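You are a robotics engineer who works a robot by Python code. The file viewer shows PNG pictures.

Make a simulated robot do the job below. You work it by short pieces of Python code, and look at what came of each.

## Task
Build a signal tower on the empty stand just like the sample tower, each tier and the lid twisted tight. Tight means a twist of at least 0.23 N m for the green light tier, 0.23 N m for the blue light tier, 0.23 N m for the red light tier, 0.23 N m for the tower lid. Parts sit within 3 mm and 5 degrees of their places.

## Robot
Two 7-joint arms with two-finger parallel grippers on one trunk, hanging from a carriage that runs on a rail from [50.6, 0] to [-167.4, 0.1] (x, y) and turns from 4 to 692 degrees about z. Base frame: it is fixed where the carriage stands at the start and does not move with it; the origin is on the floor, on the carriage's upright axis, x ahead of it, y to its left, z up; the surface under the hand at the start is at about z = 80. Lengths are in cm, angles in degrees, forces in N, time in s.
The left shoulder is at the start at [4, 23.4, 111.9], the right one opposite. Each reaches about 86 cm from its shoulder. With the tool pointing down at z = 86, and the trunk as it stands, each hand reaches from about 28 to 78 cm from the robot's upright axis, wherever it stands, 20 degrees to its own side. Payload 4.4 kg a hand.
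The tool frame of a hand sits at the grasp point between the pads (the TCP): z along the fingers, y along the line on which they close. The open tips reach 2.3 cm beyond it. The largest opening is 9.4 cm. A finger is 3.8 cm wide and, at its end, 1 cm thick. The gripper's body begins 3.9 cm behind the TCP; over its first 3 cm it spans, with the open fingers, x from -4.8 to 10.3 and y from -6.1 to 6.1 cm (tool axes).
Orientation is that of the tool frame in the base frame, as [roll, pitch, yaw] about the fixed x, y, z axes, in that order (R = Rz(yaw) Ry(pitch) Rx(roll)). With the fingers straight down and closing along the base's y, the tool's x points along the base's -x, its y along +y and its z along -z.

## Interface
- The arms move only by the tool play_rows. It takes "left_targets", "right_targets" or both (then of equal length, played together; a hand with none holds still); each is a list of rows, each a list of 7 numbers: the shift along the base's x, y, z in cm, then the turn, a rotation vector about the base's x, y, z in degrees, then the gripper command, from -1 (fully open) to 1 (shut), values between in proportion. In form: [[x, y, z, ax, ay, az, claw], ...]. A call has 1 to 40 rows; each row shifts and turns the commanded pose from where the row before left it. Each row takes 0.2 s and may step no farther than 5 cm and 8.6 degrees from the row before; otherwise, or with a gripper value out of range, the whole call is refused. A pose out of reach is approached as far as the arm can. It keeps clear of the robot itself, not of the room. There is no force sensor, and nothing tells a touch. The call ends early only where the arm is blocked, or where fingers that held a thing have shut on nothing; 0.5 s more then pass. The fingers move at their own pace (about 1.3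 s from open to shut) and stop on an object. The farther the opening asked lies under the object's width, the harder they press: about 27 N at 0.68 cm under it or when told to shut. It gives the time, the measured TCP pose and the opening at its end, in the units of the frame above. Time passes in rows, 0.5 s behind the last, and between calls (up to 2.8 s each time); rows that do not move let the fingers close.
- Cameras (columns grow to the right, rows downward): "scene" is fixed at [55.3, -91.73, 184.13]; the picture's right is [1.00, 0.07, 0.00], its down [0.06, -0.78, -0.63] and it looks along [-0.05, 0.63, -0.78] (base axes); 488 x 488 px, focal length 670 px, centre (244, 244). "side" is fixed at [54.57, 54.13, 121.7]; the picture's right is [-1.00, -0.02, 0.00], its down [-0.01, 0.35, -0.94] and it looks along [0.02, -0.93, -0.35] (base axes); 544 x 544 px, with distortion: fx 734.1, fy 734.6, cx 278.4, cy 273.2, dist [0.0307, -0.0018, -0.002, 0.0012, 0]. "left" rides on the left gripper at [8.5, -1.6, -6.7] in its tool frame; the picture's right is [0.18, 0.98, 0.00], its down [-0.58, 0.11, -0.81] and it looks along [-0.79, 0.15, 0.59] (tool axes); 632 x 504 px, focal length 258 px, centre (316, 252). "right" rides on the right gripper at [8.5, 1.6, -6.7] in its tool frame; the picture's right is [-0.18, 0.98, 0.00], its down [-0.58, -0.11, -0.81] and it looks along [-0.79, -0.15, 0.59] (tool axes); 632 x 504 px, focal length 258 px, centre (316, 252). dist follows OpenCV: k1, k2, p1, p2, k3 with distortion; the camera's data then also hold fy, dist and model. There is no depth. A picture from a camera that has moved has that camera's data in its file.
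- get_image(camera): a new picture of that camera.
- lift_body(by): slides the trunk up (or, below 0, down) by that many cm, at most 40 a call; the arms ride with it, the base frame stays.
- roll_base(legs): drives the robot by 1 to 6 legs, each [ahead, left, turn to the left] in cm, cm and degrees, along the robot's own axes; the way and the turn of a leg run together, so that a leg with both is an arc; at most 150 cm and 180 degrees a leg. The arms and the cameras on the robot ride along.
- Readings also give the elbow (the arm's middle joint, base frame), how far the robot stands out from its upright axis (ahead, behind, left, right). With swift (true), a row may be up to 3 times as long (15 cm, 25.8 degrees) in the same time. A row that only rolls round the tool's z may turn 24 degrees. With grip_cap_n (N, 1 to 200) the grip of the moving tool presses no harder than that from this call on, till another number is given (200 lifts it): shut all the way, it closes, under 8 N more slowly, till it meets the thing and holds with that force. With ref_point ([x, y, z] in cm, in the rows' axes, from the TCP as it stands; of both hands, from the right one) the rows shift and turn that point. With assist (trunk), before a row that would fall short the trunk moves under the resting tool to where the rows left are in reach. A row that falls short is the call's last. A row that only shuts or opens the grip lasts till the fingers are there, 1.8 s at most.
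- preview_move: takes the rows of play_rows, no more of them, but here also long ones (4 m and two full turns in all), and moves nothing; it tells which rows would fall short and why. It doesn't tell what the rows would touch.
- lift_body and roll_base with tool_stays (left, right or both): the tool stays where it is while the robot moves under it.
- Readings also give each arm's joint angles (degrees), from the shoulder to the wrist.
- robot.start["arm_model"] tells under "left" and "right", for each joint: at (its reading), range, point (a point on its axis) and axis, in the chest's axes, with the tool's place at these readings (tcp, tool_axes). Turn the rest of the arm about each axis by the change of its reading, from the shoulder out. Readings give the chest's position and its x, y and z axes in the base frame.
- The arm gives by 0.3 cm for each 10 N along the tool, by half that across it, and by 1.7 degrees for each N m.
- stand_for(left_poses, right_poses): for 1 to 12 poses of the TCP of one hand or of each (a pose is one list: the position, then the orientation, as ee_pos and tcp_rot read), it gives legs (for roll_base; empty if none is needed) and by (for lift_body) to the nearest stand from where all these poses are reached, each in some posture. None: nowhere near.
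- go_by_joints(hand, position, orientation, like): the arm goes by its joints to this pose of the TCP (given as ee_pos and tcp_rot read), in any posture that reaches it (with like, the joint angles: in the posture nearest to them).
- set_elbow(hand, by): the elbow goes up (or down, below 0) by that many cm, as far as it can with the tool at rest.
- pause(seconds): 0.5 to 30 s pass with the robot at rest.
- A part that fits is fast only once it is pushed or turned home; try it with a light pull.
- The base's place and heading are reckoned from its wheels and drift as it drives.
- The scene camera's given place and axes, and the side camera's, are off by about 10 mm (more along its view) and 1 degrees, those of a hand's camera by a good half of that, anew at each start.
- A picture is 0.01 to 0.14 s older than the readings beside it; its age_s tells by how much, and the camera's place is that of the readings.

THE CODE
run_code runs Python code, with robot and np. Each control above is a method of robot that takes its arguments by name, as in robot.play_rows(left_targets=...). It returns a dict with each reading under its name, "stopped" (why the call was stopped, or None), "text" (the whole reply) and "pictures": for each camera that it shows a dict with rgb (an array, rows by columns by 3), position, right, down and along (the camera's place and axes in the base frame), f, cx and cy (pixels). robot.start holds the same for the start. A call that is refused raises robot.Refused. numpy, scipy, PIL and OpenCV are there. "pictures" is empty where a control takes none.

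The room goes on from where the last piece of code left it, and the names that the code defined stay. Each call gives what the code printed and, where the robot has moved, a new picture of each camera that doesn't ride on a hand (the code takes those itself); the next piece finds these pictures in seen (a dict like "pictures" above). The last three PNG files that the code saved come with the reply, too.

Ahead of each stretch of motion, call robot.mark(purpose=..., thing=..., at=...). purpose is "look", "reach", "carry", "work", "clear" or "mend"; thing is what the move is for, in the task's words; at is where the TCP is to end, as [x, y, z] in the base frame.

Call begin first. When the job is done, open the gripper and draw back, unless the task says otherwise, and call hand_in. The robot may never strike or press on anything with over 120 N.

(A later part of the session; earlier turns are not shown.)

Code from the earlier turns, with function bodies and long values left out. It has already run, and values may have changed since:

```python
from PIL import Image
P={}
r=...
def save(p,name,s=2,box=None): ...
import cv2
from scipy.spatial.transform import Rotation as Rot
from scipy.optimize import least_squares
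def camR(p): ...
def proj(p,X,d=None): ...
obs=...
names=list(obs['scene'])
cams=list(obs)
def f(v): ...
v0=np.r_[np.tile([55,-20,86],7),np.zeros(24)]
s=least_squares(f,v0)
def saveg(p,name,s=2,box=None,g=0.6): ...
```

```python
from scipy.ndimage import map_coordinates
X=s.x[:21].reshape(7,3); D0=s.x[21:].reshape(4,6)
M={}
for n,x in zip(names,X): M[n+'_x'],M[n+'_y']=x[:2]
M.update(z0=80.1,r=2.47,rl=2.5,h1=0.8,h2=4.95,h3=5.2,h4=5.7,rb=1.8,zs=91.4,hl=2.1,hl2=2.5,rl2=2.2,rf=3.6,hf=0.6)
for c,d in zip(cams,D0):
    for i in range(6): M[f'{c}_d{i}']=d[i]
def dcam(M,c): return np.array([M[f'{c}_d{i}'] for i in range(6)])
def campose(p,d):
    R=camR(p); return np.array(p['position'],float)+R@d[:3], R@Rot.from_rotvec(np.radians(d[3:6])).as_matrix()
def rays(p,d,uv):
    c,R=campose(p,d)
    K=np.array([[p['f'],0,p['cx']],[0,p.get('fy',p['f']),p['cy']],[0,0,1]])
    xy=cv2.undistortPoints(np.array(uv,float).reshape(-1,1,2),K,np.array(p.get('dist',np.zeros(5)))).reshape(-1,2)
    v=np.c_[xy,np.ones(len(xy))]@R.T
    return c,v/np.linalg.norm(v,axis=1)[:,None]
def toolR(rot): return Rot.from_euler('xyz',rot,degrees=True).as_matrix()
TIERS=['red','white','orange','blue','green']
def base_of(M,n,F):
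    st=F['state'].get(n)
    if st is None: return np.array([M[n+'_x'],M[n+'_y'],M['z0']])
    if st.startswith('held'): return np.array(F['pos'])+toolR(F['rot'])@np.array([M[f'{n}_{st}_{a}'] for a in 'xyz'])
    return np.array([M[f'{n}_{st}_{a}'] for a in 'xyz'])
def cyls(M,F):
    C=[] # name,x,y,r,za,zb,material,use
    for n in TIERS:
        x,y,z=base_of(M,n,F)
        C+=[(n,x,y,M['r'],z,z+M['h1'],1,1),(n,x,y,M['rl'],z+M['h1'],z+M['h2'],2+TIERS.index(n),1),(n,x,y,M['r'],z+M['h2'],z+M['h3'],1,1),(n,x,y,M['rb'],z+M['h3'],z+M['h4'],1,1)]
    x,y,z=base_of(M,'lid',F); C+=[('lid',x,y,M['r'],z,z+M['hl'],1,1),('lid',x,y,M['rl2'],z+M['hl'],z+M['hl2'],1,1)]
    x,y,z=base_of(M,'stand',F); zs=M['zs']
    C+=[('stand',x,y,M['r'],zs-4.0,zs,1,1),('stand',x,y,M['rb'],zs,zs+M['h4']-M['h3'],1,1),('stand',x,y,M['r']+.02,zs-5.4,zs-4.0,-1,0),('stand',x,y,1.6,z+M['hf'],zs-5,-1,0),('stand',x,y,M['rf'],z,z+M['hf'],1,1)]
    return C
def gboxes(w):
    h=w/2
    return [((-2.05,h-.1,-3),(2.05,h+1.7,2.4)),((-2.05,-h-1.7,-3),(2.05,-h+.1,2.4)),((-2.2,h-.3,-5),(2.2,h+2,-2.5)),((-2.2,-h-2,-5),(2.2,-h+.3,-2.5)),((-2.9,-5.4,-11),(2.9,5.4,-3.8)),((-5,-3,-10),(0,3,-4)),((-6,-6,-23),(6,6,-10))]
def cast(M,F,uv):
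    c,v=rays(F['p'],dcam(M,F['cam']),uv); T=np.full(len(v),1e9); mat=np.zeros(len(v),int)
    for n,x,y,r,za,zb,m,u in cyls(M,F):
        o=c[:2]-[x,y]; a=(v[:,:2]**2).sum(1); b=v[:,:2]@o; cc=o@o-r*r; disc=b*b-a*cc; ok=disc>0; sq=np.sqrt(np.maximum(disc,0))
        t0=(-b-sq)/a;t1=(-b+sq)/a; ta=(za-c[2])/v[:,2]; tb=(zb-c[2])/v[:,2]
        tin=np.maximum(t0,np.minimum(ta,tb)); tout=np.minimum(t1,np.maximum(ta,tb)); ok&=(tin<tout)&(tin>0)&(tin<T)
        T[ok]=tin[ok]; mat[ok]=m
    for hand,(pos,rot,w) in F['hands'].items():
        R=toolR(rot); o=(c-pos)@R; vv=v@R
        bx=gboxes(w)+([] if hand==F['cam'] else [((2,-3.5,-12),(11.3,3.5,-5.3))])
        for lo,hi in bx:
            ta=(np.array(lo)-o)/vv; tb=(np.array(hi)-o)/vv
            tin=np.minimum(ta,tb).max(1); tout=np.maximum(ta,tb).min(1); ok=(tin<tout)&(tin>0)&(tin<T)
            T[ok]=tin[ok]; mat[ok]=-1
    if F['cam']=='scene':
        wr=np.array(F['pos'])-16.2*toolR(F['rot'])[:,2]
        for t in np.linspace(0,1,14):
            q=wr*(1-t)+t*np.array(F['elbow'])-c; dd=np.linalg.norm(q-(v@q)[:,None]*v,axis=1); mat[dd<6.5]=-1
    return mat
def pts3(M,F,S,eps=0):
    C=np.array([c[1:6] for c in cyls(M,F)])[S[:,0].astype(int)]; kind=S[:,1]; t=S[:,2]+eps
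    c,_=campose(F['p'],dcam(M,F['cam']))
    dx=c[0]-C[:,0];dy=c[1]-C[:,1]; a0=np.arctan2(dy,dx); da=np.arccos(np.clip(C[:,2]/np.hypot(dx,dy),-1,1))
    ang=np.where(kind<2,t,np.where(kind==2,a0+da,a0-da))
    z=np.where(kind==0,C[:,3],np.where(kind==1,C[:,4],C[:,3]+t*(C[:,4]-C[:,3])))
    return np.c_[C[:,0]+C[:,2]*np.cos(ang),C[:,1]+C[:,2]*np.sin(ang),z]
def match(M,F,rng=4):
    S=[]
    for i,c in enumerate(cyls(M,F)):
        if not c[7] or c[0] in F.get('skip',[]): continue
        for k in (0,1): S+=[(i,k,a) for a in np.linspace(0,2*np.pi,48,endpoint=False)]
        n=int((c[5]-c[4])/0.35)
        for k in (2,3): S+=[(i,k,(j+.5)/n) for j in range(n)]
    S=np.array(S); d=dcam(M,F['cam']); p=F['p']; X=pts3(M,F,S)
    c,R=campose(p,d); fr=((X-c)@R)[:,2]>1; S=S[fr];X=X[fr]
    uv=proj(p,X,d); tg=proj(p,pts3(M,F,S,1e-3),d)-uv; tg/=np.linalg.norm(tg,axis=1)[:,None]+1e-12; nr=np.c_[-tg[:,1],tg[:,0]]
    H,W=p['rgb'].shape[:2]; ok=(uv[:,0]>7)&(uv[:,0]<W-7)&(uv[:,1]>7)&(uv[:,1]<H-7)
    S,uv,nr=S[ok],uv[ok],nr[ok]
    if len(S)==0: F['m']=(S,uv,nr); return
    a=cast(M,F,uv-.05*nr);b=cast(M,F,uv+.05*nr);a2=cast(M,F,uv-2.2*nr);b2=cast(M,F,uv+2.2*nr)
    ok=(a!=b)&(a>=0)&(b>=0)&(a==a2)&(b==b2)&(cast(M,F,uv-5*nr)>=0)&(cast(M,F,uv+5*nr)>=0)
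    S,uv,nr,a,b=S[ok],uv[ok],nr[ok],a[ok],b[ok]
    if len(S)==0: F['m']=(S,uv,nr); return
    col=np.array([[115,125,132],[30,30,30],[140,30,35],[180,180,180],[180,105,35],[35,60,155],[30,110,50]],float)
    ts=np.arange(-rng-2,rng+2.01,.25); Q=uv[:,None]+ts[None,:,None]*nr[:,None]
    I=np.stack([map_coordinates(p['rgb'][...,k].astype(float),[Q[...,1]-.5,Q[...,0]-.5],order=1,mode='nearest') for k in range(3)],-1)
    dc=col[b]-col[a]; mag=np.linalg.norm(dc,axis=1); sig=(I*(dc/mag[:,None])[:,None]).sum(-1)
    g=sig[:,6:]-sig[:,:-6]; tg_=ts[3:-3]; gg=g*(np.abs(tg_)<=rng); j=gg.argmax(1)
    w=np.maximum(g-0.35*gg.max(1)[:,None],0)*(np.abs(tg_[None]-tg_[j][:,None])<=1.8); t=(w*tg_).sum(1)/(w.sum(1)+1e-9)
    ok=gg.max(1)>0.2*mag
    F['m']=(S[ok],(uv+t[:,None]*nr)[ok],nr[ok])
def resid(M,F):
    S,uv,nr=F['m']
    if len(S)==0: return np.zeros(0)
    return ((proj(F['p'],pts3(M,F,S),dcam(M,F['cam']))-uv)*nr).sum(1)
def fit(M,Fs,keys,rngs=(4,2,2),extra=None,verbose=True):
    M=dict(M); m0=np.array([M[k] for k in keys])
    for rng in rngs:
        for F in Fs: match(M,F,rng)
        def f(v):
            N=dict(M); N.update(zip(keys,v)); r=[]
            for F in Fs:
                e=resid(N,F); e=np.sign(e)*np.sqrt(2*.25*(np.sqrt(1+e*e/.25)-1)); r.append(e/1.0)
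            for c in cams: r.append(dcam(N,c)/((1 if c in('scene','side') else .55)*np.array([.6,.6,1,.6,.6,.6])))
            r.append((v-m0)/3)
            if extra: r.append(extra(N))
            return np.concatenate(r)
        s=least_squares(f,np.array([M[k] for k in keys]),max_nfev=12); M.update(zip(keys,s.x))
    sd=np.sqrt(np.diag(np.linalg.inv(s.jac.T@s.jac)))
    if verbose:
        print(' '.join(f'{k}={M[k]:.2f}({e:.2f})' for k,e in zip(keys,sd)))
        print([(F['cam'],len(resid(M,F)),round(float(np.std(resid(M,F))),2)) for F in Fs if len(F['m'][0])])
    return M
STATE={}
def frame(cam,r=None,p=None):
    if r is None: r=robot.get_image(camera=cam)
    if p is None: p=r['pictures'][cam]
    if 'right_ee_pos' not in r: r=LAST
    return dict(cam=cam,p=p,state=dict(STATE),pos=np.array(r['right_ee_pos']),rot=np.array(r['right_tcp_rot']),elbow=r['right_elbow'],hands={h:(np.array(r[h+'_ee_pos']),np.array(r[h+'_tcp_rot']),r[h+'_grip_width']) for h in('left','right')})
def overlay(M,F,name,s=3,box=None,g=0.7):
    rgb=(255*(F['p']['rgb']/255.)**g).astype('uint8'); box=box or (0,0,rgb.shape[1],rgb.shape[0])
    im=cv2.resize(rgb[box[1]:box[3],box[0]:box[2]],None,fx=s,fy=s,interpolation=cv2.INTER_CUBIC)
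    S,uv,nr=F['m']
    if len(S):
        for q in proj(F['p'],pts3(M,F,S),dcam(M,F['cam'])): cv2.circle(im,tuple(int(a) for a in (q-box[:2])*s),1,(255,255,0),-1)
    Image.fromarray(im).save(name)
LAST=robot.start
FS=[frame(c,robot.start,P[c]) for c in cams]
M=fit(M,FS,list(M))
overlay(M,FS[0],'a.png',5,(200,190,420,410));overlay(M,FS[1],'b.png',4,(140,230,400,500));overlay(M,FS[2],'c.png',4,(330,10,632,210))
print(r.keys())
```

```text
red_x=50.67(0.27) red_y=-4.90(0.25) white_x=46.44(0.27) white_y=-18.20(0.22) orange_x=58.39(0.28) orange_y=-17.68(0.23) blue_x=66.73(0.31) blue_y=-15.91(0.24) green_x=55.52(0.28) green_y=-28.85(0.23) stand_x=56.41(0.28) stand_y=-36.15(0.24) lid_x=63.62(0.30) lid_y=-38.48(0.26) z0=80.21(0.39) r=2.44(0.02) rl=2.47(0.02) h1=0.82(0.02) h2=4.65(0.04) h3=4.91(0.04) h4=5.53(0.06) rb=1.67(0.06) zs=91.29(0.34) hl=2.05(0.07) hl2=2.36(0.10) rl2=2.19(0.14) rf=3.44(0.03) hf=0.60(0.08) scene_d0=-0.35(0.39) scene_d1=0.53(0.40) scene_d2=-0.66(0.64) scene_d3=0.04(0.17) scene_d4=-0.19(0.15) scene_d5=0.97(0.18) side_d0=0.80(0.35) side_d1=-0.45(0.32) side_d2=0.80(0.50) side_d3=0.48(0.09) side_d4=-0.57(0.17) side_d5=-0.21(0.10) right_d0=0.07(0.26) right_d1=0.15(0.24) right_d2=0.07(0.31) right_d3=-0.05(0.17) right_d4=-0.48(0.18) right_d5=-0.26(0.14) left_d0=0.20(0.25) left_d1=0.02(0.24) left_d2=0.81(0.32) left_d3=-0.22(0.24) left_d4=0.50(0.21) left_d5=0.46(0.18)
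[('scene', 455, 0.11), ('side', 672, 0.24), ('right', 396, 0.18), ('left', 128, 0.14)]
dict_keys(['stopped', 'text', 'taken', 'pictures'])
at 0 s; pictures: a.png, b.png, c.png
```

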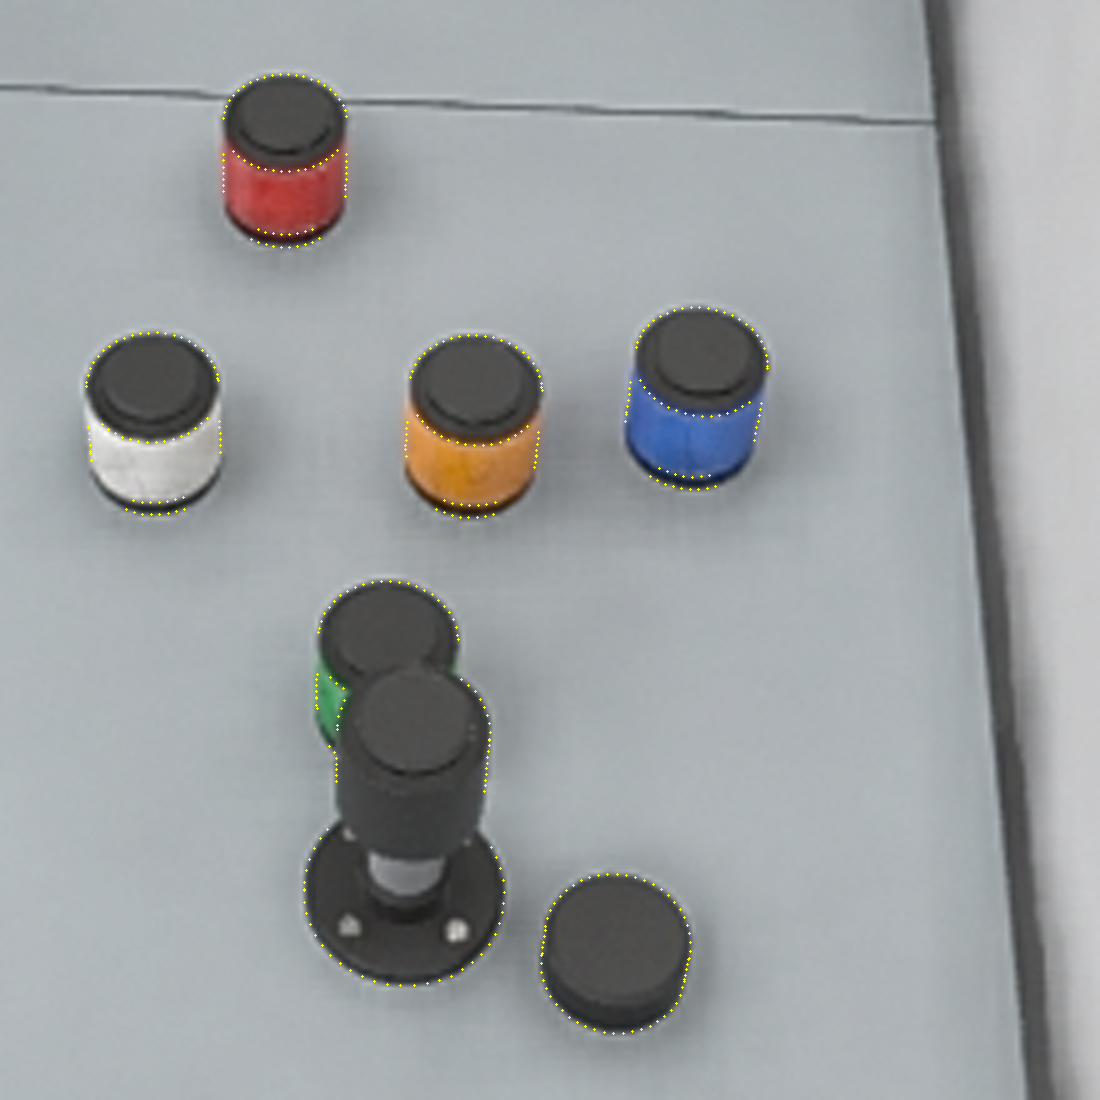

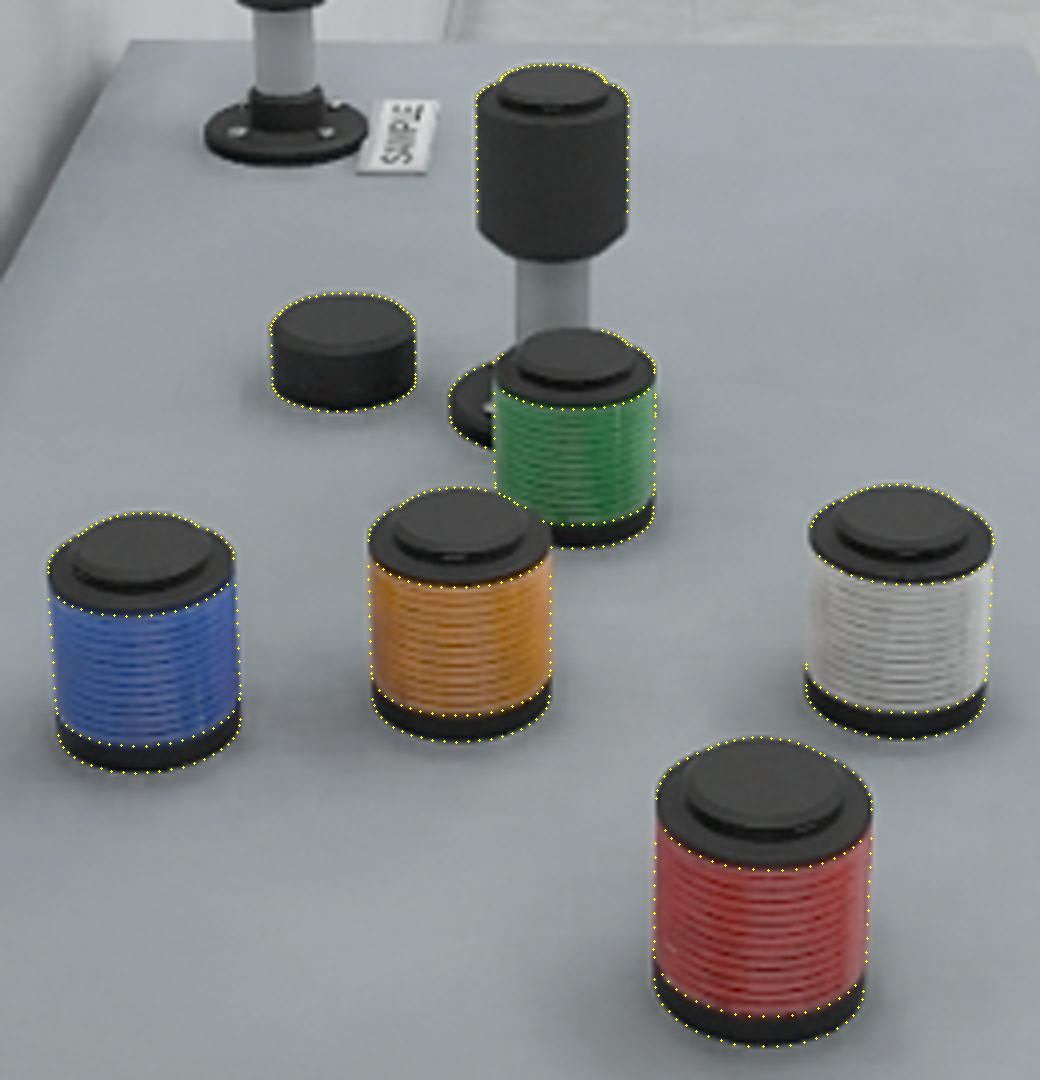

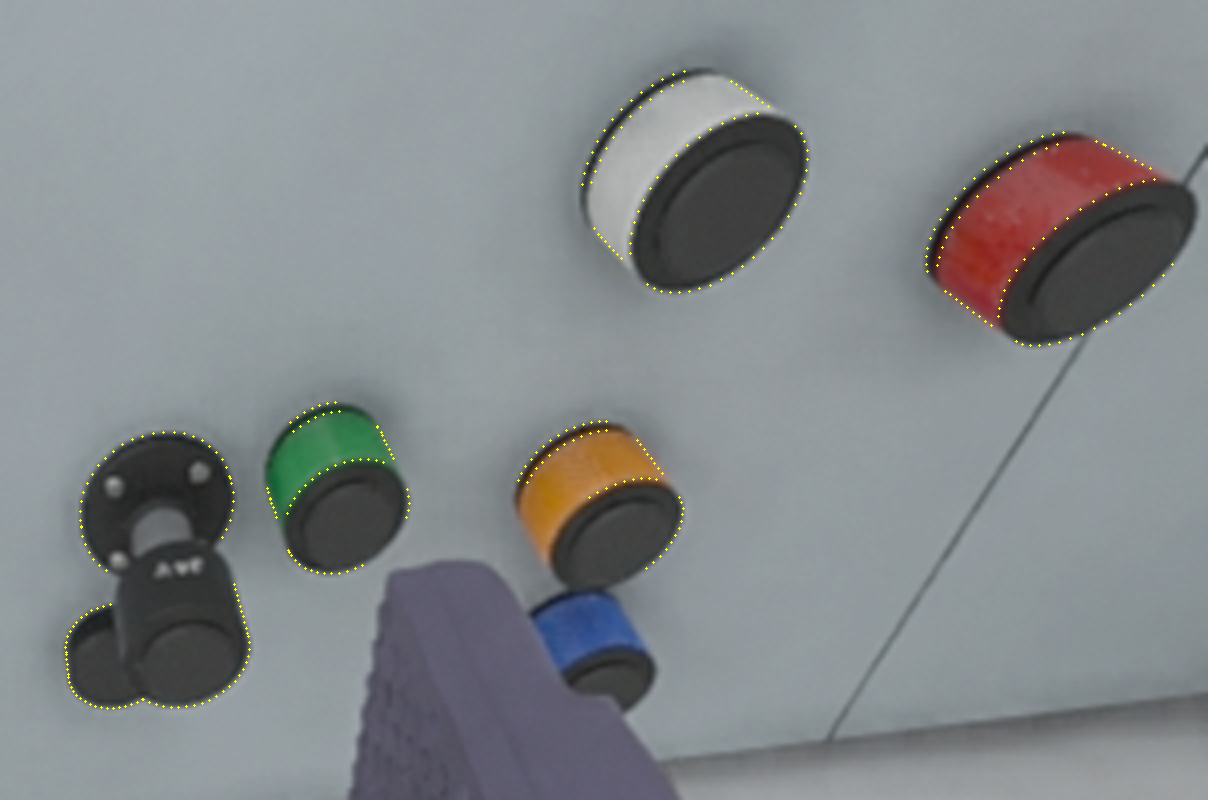

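```python
print(r['taken'], r['text'])
CMD=dict(p=np.array([37.63,-42.05,118.7]),psi=180.,g=-1.)
def grip(w): return 1-2*w/9.4
def ease(n):
    t=np.linspace(0,1,n+1); return 0.5*t+0.5*(3*t*t-2*t**3)
def path_rows(pts,psi=None,g=None,step=3.5,n=None,turn=(0,1)):
    # Bezier from the commanded point through control points pts
    C=np.array([CMD['p']]+[np.array(q,float) for q in pts]); psi=CMD['psi'] if psi is None else psi; g=CMD['g'] if g is None else g
    from scipy.special import comb
    u=np.linspace(0,1,400); k=len(C)-1; B=sum(comb(k,i)*(u**i*(1-u)**(k-i))[:,None]*C[i] for i in range(k+1))
    L=np.r_[0,np.cumsum(np.linalg.norm(np.diff(B,axis=0),axis=1))]+u*1e-9
    dps=psi-CMD['psi']
    if n is None: n=int(max(np.ceil(1.25*L[-1]/step),np.ceil(1.25*abs(dps)/8.5/(turn[1]-turn[0])),1))
    e=ease(n); Q=np.stack([np.interp(e*L[-1],L,B[:,i]) for i in range(3)],1)
    t=np.clip((np.linspace(0,1,n+1)-turn[0])/(turn[1]-turn[0]),0,1); a=dps*(0.5*t+0.5*(3*t*t-2*t**3))
    return [[*map(float,Q[i+1]-Q[i]),0.,0.,float(a[i+1]-a[i]),float(g)] for i in range(n)]
def psi_of(rot):
    R=toolR(rot); return np.degrees(np.arctan2(R[1,0],R[0,0]))
def show(r):
    print('t',r['t'],'stopped',r['stopped'],'pos',r['right_ee_pos'],'rot',r['right_tcp_rot'],'w',r['right_grip_width'],'\n  cmd',CMD['p'].round(2),round(CMD['psi'],2),'err',(np.array(r['right_ee_pos'])-CMD['p']).round(2),round((psi_of(r['right_tcp_rot'])-CMD['psi']+180)%360-180,2),'J',r['right_joint angles'],'elbow',r['right_elbow'],'chest',r['chest position'])
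def play(rows,**kw):
    global LAST
    r=robot.play_rows(right_targets=rows,**kw); A=np.array(rows); CMD['p']=CMD['p']+A[:,:3].sum(0); CMD['psi']+=A[:,5].sum(); CMD['g']=A[-1,6]; LAST=r; show(r)
    if r['stopped']: print(r['text'])
    return r
rows=path_rows([(53,-30,110),(55.42,-28.05,97)],psi=97)
print(len(rows)); print(robot.preview_move(right_targets=rows)['text'])
print(robot.preview_move(right_targets=[[18.8,5.9,-9,0,0,10,-1],[0,0,0,0,0,-160,-1],[0,0,0,0,0,-160,-1]])['text'])
```

```text
taken
13
every row is in reach
every row is in reach
at 0 s; pictures: scene, side
```

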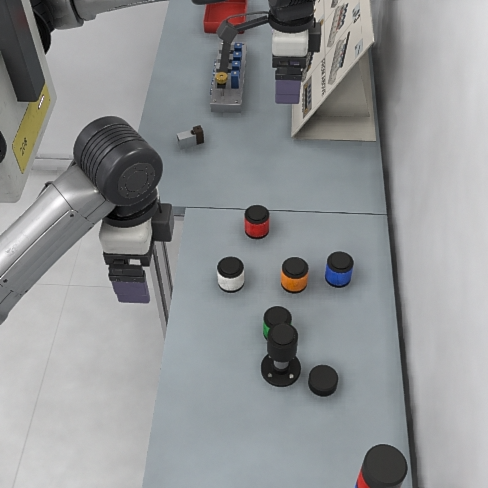

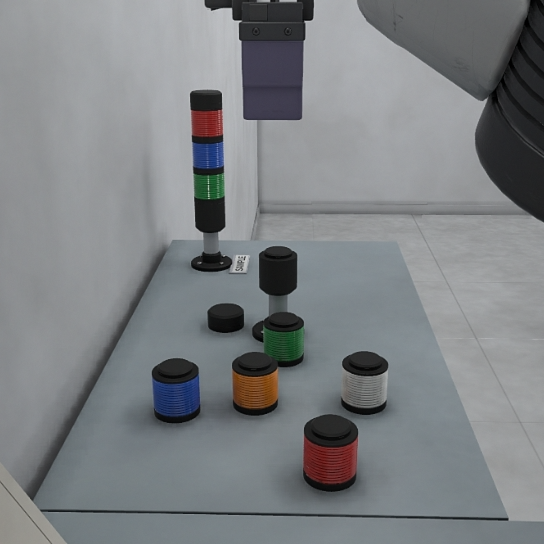

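```python
robot.mark(purpose='reach',thing='green light tier',at=[55.42,-28.05,84.0])
r=robot.lift_body(by=10,tool_stays='right'); LAST=r; show(r); print(r['text'])
CMD['p']=np.array(r['right_ee_pos'])
r=play(path_rows([(53,-30,110),(55.42,-28.05,97)],psi=97,g=grip(8)))
print(r['pictures'].keys())
F=frame('right'); FS.append(F)
M=fit(M,FS,list(M),rngs=(7,3,2))
overlay(M,F,'a.png',2)
```

```text
t 2.2 stopped None pos [37.62, -42.07, 118.62] rot [179.9, 0.0, -180.0] w 9.39 
  cmd [ 37.63 -42.05 118.7 ] 180.0 err [-0.01 -0.02 -0.08] 0.0 J [122.4, 81.2, -102.5, 120.2, -75.8, 104.3, -139.8] elbow [11.88, -60.1, 125.95] chest [-0.07, -0.02, 121.88]
t: 2.2
left_ee_pos: [55.63, -1.16, 126.64]
left_tcp_rot: [-180.0, 0.0, 180.0]
left_grip_width: 9.41
left_joint angles: [99.0, 6.1, -67.4, 70.5, 91.0, -115.2, 66.4]
left_elbow: [40.94, 24.71, 129.08]
right_ee_pos: [37.62, -42.07, 118.62]
right_tcp_rot: [179.9, 0.0, -180.0]
right_grip_width: 9.39
right_joint angles: [122.4, 81.2, -102.5, 120.2, -75.8, 104.3, -139.8]
right_elbow: [11.88, -60.1, 125.95]
trunk travel left (down, up): [-35.6, 41.4]
robot x, y, heading: [-0.34, -0.18, -0.1]
stands out: [60.6, 9.4, 32.6, 67.2]
chest position: [-0.07, -0.02, 121.88]
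chest axes: [[1.0, 0.0, 0.0], [0.0, 1.0, 0.0], [0.0, 0.0, 1.0]]
t 5.2 stopped None pos [55.42, -28.01, 96.9] rot [-179.9, 0.2, 97.0] w 8.0 
  cmd [ 55.42 -28.05  97.  ] 97.0 err [ 0.    0.04 -0.1 ] 0.0 J [96.4, 45.7, -113.7, 94.1, -86.8, 70.8, -50.1] elbow [32.32, -48.23, 123.77] chest [-0.06, -0.01, 121.87]
dict_keys([])
red_x=50.68(0.12) red_y=-4.84(0.11) white_x=46.46(0.09) white_y=-18.12(0.08) orange_x=58.40(0.09) orange_y=-17.61(0.08) blue_x=66.74(0.10) blue_y=-15.84(0.10) green_x=55.55(0.06) green_y=-28.76(0.06) stand_x=56.43(0.05) stand_y=-36.04(0.05) lid_x=63.64(0.05) lid_y=-38.41(0.06) z0=80.18(0.27) r=2.45(0.01) rl=2.46(0.01) h1=0.82(0.02) h2=4.64(0.02) h3=4.90(0.03) h4=5.52(0.05) rb=1.67(0.06) zs=91.23(0.26) hl=2.05(0.05) hl2=2.34(0.09) rl2=2.18(0.12) rf=3.44(0.02) hf=0.58(0.07) scene_d0=-0.26(0.30) scene_d1=0.44(0.36) scene_d2=-0.52(0.34) scene_d3=0.01(0.16) scene_d4=-0.22(0.15) scene_d5=0.98(0.17) side_d0=0.83(0.29) side_d1=-0.40(0.25) side_d2=0.82(0.29) side_d3=0.46(0.08) side_d4=-0.60(0.16) side_d5=-0.19(0.09) right_d0=0.28(0.10) right_d1=0.22(0.21) right_d2=0.13(0.17) right_d3=0.06(0.13) right_d4=-0.56(0.15) right_d5=-0.38(0.12) left_d0=0.25(0.16) left_d1=-0.01(0.23) left_d2=0.86(0.24) left_d3=-0.21(0.23) left_d4=0.52(0.20) left_d5=0.45(0.17)
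[('scene', 455, 0.12), ('side', 660, 0.2), ('right', 393, 0.18), ('left', 130, 0.13), ('right', 175, 0.24)]
at 5 s; pictures: scene, side, a.png
```

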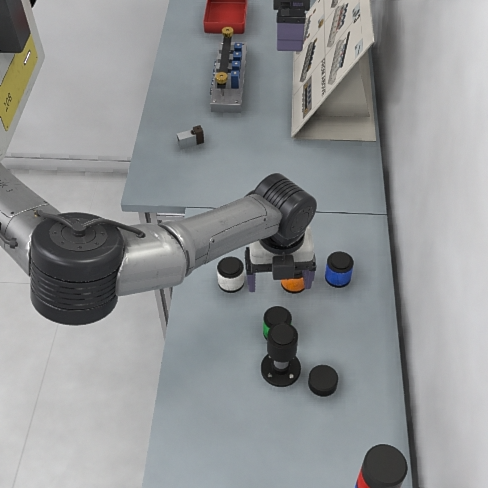

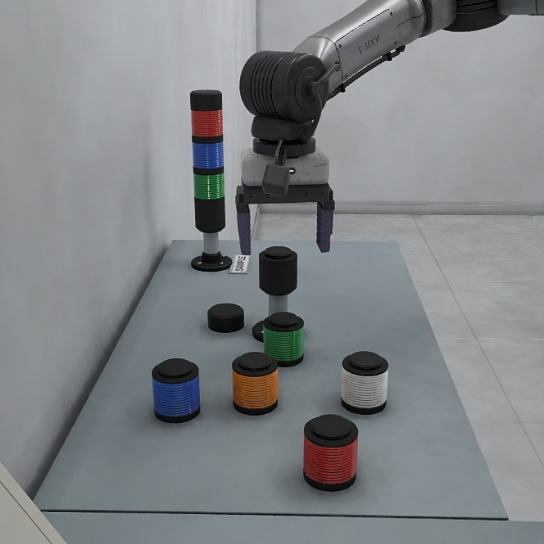

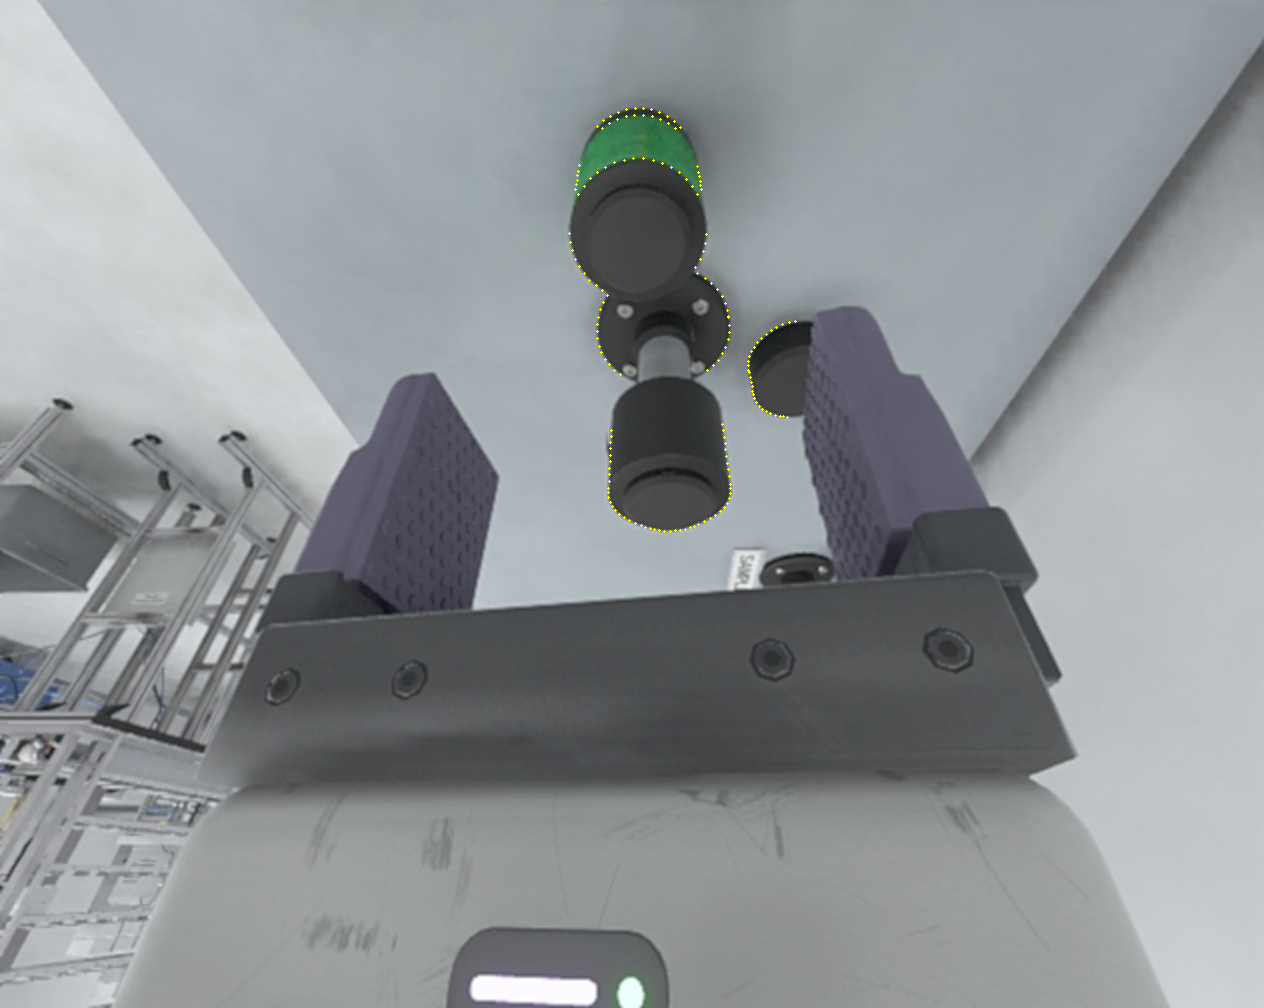

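```python
def fingers(M,F,name,s,box):
    rgb=(255*(F['p']['rgb']/255.)**.7).astype('uint8')
    im=cv2.resize(rgb[box[1]:box[3],box[0]:box[2]],None,fx=s,fy=s,interpolation=cv2.INTER_CUBIC)
    pos,rot,w=F['hands']['right']; R=toolR(rot)
    for sy in(-1,1):
        Q=np.array([[1.9,sy*w/2,-2],[1.9,sy*w/2,2.3],[-1.9,sy*w/2,2.3],[-1.9,sy*w/2,-2]])
        uv=(proj(F['p'],pos+Q@R.T,dcam(M,F['cam']))-box[:2])*s
        cv2.polylines(im,[uv.astype(np.int32)],False,(255,255,0),1)
    Image.fromarray(im).save(name)
Fs=frame('side');Fc=frame('scene')
fingers(M,F,'a.png',3,(130,130,530,330));fingers(M,Fs,'b.png',8,(220,140,350,280));fingers(M,Fc,'c.png',10,(230,225,330,310))
print(F['p']['position'],F['pos']+toolR(F['rot'])@[8.5,1.6,-6.7])
```

```text
[ 55.91 -19.21 103.68] [ 55.98094584 -19.35379003 103.56748593]
at 5 s; pictures: a.png, b.png, c.png
```

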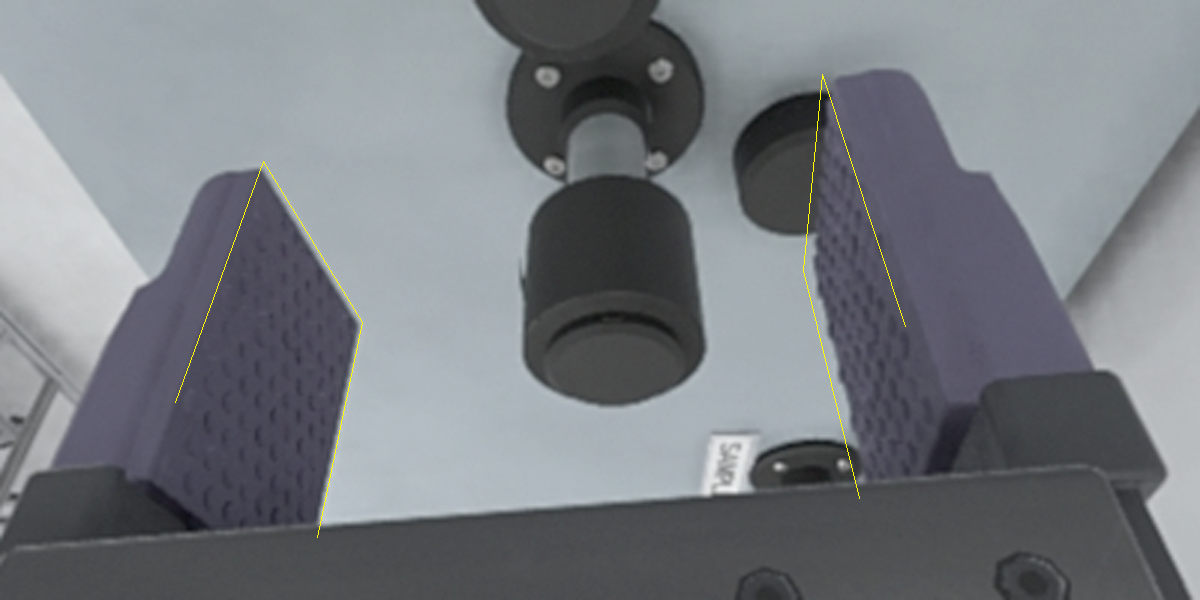

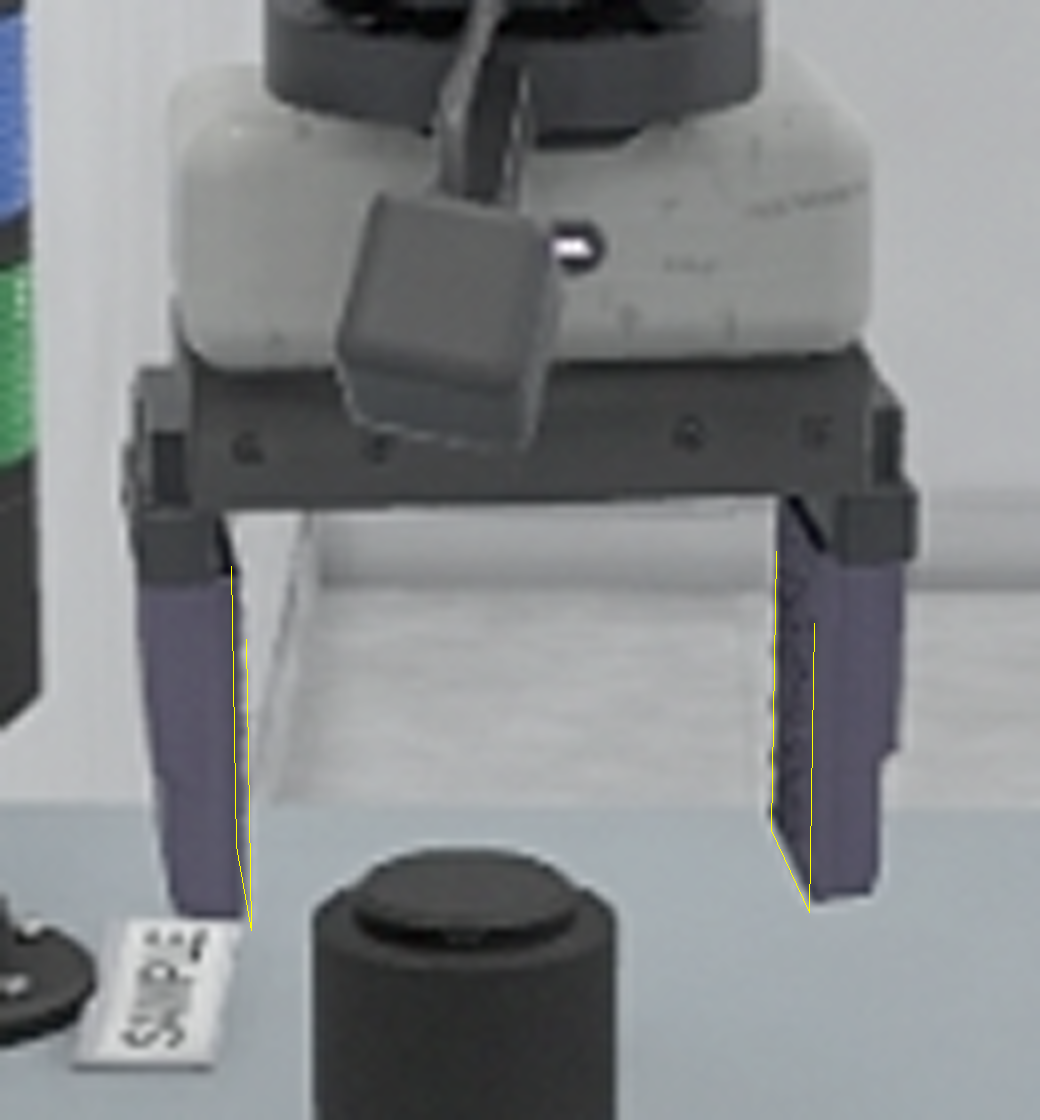

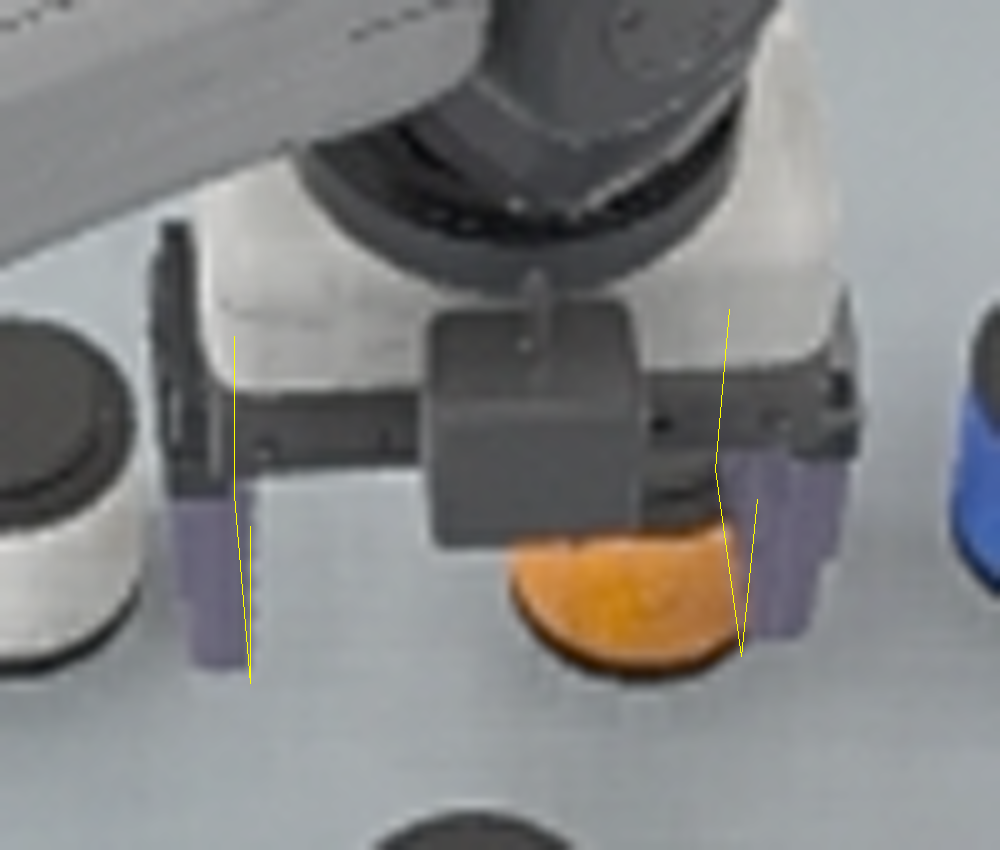

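```python
FS+= [Fs,Fc]
robot.mark(purpose='reach',thing='green light tier',at=[55.47,-28.11,83.7])
r=play(path_rows([(55.47,-28.11,83.7)],step=2.5))
F=frame('right'); FS.append(F)
M=fit(M,FS,list(M),rngs=(5,2))
overlay(M,F,'a.png',2)
print('green in tool',(base_of(M,'green',F)-F['pos'])@toolR(F['rot']))
```

```text
t 6.9 stopped None pos [55.49, -28.04, 83.73] rot [180.0, 0.1, 97.2] w 8.0 
  cmd [ 55.47 -28.11  83.7 ] 97.0 err [0.02 0.07 0.03] 0.2 J [83.3, 40.6, -116.8, 84.3, -92.6, 58.6, -51.5] elbow [34.1, -45.88, 117.1] chest [-0.08, -0.01, 121.93]
red_x=50.58(0.12) red_y=-4.70(0.07) white_x=46.33(0.08) white_y=-18.06(0.05) orange_x=58.34(0.08) orange_y=-17.57(0.05) blue_x=66.74(0.09) blue_y=-15.79(0.07) green_x=55.45(0.05) green_y=-28.77(0.04) stand_x=56.34(0.04) stand_y=-36.11(0.03) lid_x=63.59(0.04) lid_y=-38.48(0.04) z0=79.84(0.25) r=2.47(0.01) rl=2.48(0.01) h1=0.83(0.02) h2=4.68(0.02) h3=4.94(0.02) h4=5.55(0.03) rb=1.69(0.04) zs=91.01(0.25) hl=2.05(0.05) hl2=2.38(0.07) rl2=2.18(0.09) rf=3.47(0.01) hf=0.57(0.05) scene_d0=-0.41(0.25) scene_d1=0.43(0.33) scene_d2=-1.10(0.26) scene_d3=-0.03(0.14) scene_d4=-0.20(0.13) scene_d5=1.05(0.15) side_d0=0.84(0.28) side_d1=-0.20(0.24) side_d2=0.30(0.19) side_d3=0.44(0.06) side_d4=-0.55(0.16) side_d5=-0.17(0.08) right_d0=0.18(0.08) right_d1=0.23(0.20) right_d2=0.14(0.15) right_d3=0.34(0.07) right_d4=-0.56(0.14) right_d5=-0.39(0.11) left_d0=0.36(0.13) left_d1=-0.06(0.22) left_d2=0.78(0.24) left_d3=-0.21(0.23) left_d4=0.56(0.19) left_d5=0.54(0.17)
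[('scene', 463, 0.12), ('side', 662, 0.19), ('right', 400, 0.21), ('left', 129, 0.14), ('right', 180, 0.29), ('side', 663, 0.19), ('scene', 278, 0.16), ('right', 89, 0.22)]
green in tool [-0.70786809 -0.13290121  3.88659248]
at 7 s; pictures: scene, side, a.png
```

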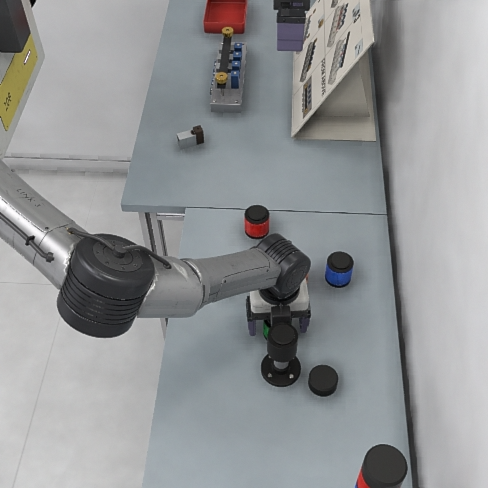

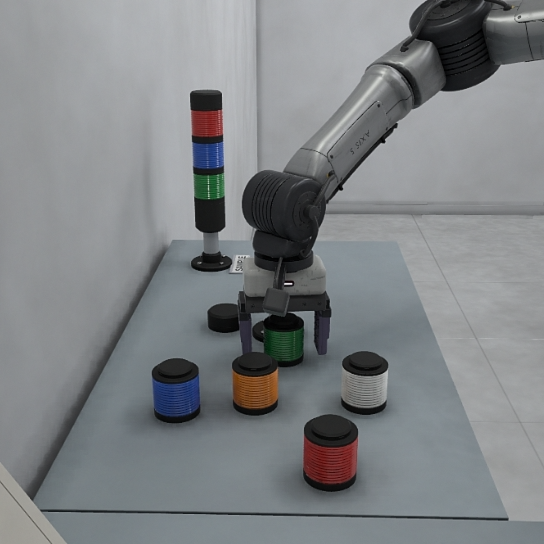

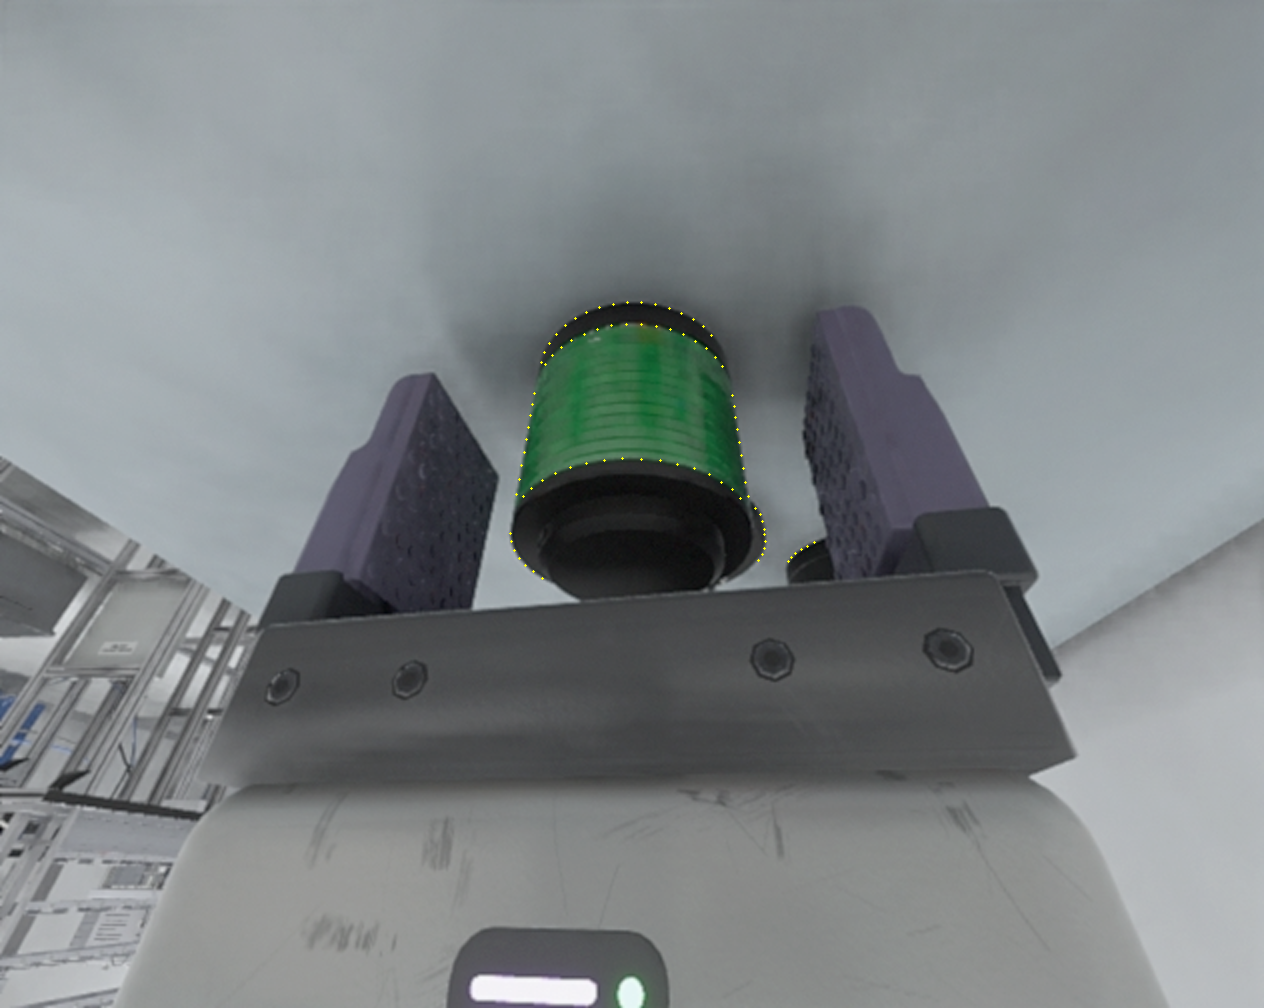

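```python
def ex(psi): return np.array([np.cos(np.radians(psi)),np.sin(np.radians(psi)),0.])
def ey(psi): return ex(psi-90)
def keyrows(keys,g=None):
    # keys: list of (row index, x,y,z,psi); smooth monotone interpolation from the commanded pose
    from scipy.interpolate import PchipInterpolator
    K=np.array([[0,*CMD['p'],CMD['psi']]]+[list(k) for k in keys],float); n=int(K[-1,0])
    Q=PchipInterpolator(K[:,0],K[:,1:4])(np.arange(n+1)); a=np.interp(np.arange(n+1),K[:,0],K[:,4]); g=CMD['g'] if g is None else g
    return [[*map(float,Q[i+1]-Q[i]),0.,0.,float(a[i+1]-a[i]),float(g)] for i in range(n)]
def listing(rows): print(np.c_[CMD['p']+np.cumsum(np.array(rows)[:,:3],0),CMD['psi']+np.cumsum(np.array(rows)[:,5])].round(1))
robot.mark(purpose='reach',thing='green light tier',at=CMD['p'].tolist())
r=play([[0,0,0,0,0,0,1]],grip_cap_n=20)
Fg=frame('right')
assert 4.3<r['right_grip_width']<5.3
ST=np.array([M['stand_x'],M['stand_y'],0]); T=ST+0.67*ex(195)
rows=keyrows([(1,55.47,-28.11,85,97),(4,55.47,-28.11,94,97),(6,55.47,-28.6,97.6,113),(12,T[0],T[1]+1.2,97.8,163),(16,T[0],T[1],96.8,195)])
listing(rows)
robot.mark(purpose='carry',thing='green light tier',at=[T[0],T[1],95.0])
r=play(rows)
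STATE['green']='held'; M.update(green_held_x=-.67,green_held_y=0,green_held_z=3.85)
F=frame('right');Fs=frame('side');Fc=frame('scene'); FS+=[F,Fs,Fc]
M=fit(M,FS,list(M),rngs=(5,2))
overlay(M,F,'a.png',3,(130,50,530,330));overlay(M,Fs,'b.png',7,(220,160,350,300))
```

```text
t 8.5 stopped None pos [55.5, -28.05, 83.73] rot [180.0, 0.1, 97.2] w 4.93 
  cmd [ 55.47 -28.11  83.7 ] 97.0 err [0.03 0.06 0.03] 0.2 J [83.3, 40.6, -116.8, 84.3, -92.6, 58.6, -51.5] elbow [34.1, -45.88, 117.1] chest [-0.07, -0.02, 121.93]
[[ 55.5 -28.1  85.   97. ]
 [ 55.5 -28.1  87.6  97. ]
 [ 55.5 -28.1  91.1  97. ]
 [ 55.5 -28.1  94.   97. ]
 [ 55.5 -28.3  96.3 105. ]
 [ 55.5 -28.6  97.6 113. ]
 [ 55.5 -29.3  97.7 121.3]
 [ 55.5 -30.4  97.7 129.7]
 [ 55.6 -31.8  97.8 138. ]
 [ 55.6 -33.2  97.8 146.3]
 [ 55.7 -34.3  97.8 154.7]
 [ 55.7 -35.1  97.8 163. ]
 [ 55.7 -35.5  97.7 171. ]
 [ 55.7 -35.9  97.5 179. ]
 [ 55.7 -36.2  97.2 187. ]
 [ 55.7 -36.3  96.8 195. ]]
t 12.2 stopped None pos [55.71, -36.16, 96.76] rot [-179.9, -0.1, -165.0] w 4.92 
  cmd [ 55.69 -36.28  96.8 ] 195.0 err [ 0.02  0.12 -0.04] 0.0 J [96.2, 53.0, -113.8, 90.0, -86.2, 71.3, -159.5] elbow [28.72, -51.6, 123.21] chest [0.0, -0.06, 121.78]
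red_x=50.45(0.05) red_y=-4.85(0.03) white_x=46.26(0.03) white_y=-18.17(0.03) orange_x=58.19(0.02) orange_y=-17.68(0.02) blue_x=66.54(0.03) blue_y=-15.89(0.03) green_x=55.35(0.02) green_y=-28.83(0.02) stand_x=56.26(0.01) stand_y=-36.12(0.02) lid_x=63.49(0.02) lid_y=-38.48(0.02) z0=80.04(0.24) r=2.46(0.01) rl=2.47(0.01) h1=0.82(0.01) h2=4.65(0.01) h3=4.90(0.02) h4=5.52(0.03) rb=1.67(0.03) zs=91.17(0.24) hl=2.05(0.04) hl2=2.39(0.05) rl2=2.17(0.07) rf=3.46(0.01) hf=0.60(0.04) scene_d0=-0.17(0.22) scene_d1=0.59(0.30) scene_d2=-0.65(0.23) scene_d3=0.03(0.13) scene_d4=-0.36(0.11) scene_d5=0.97(0.09) side_d0=1.22(0.15) side_d1=-0.21(0.23) side_d2=0.77(0.13) side_d3=0.53(0.05) side_d4=-0.73(0.09) side_d5=-0.18(0.05) right_d0=0.06(0.02) right_d1=0.44(0.19) right_d2=0.14(0.14) right_d3=0.46(0.04) right_d4=-0.44(0.05) right_d5=-0.48(0.07) left_d0=0.19(0.11) left_d1=-0.20(0.22) left_d2=0.70(0.22) left_d3=-0.17(0.22) left_d4=0.67(0.16) left_d5=0.40(0.14) green_held_x=-0.64(0.02) green_held_y=-0.08(0.02) green_held_z=3.61(0.24)
[('scene', 546, 0.14), ('side', 690, 0.19), ('right', 406, 0.27), ('left', 130, 0.14), ('right', 181, 0.39), ('side', 692, 0.19), ('scene', 320, 0.17), ('right', 76, 0.25), ('right', 316, 0.39), ('side', 670, 0.22), ('scene', 141, 0.12)]
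at 12 s; pictures: scene, side, a.png, b.png
```

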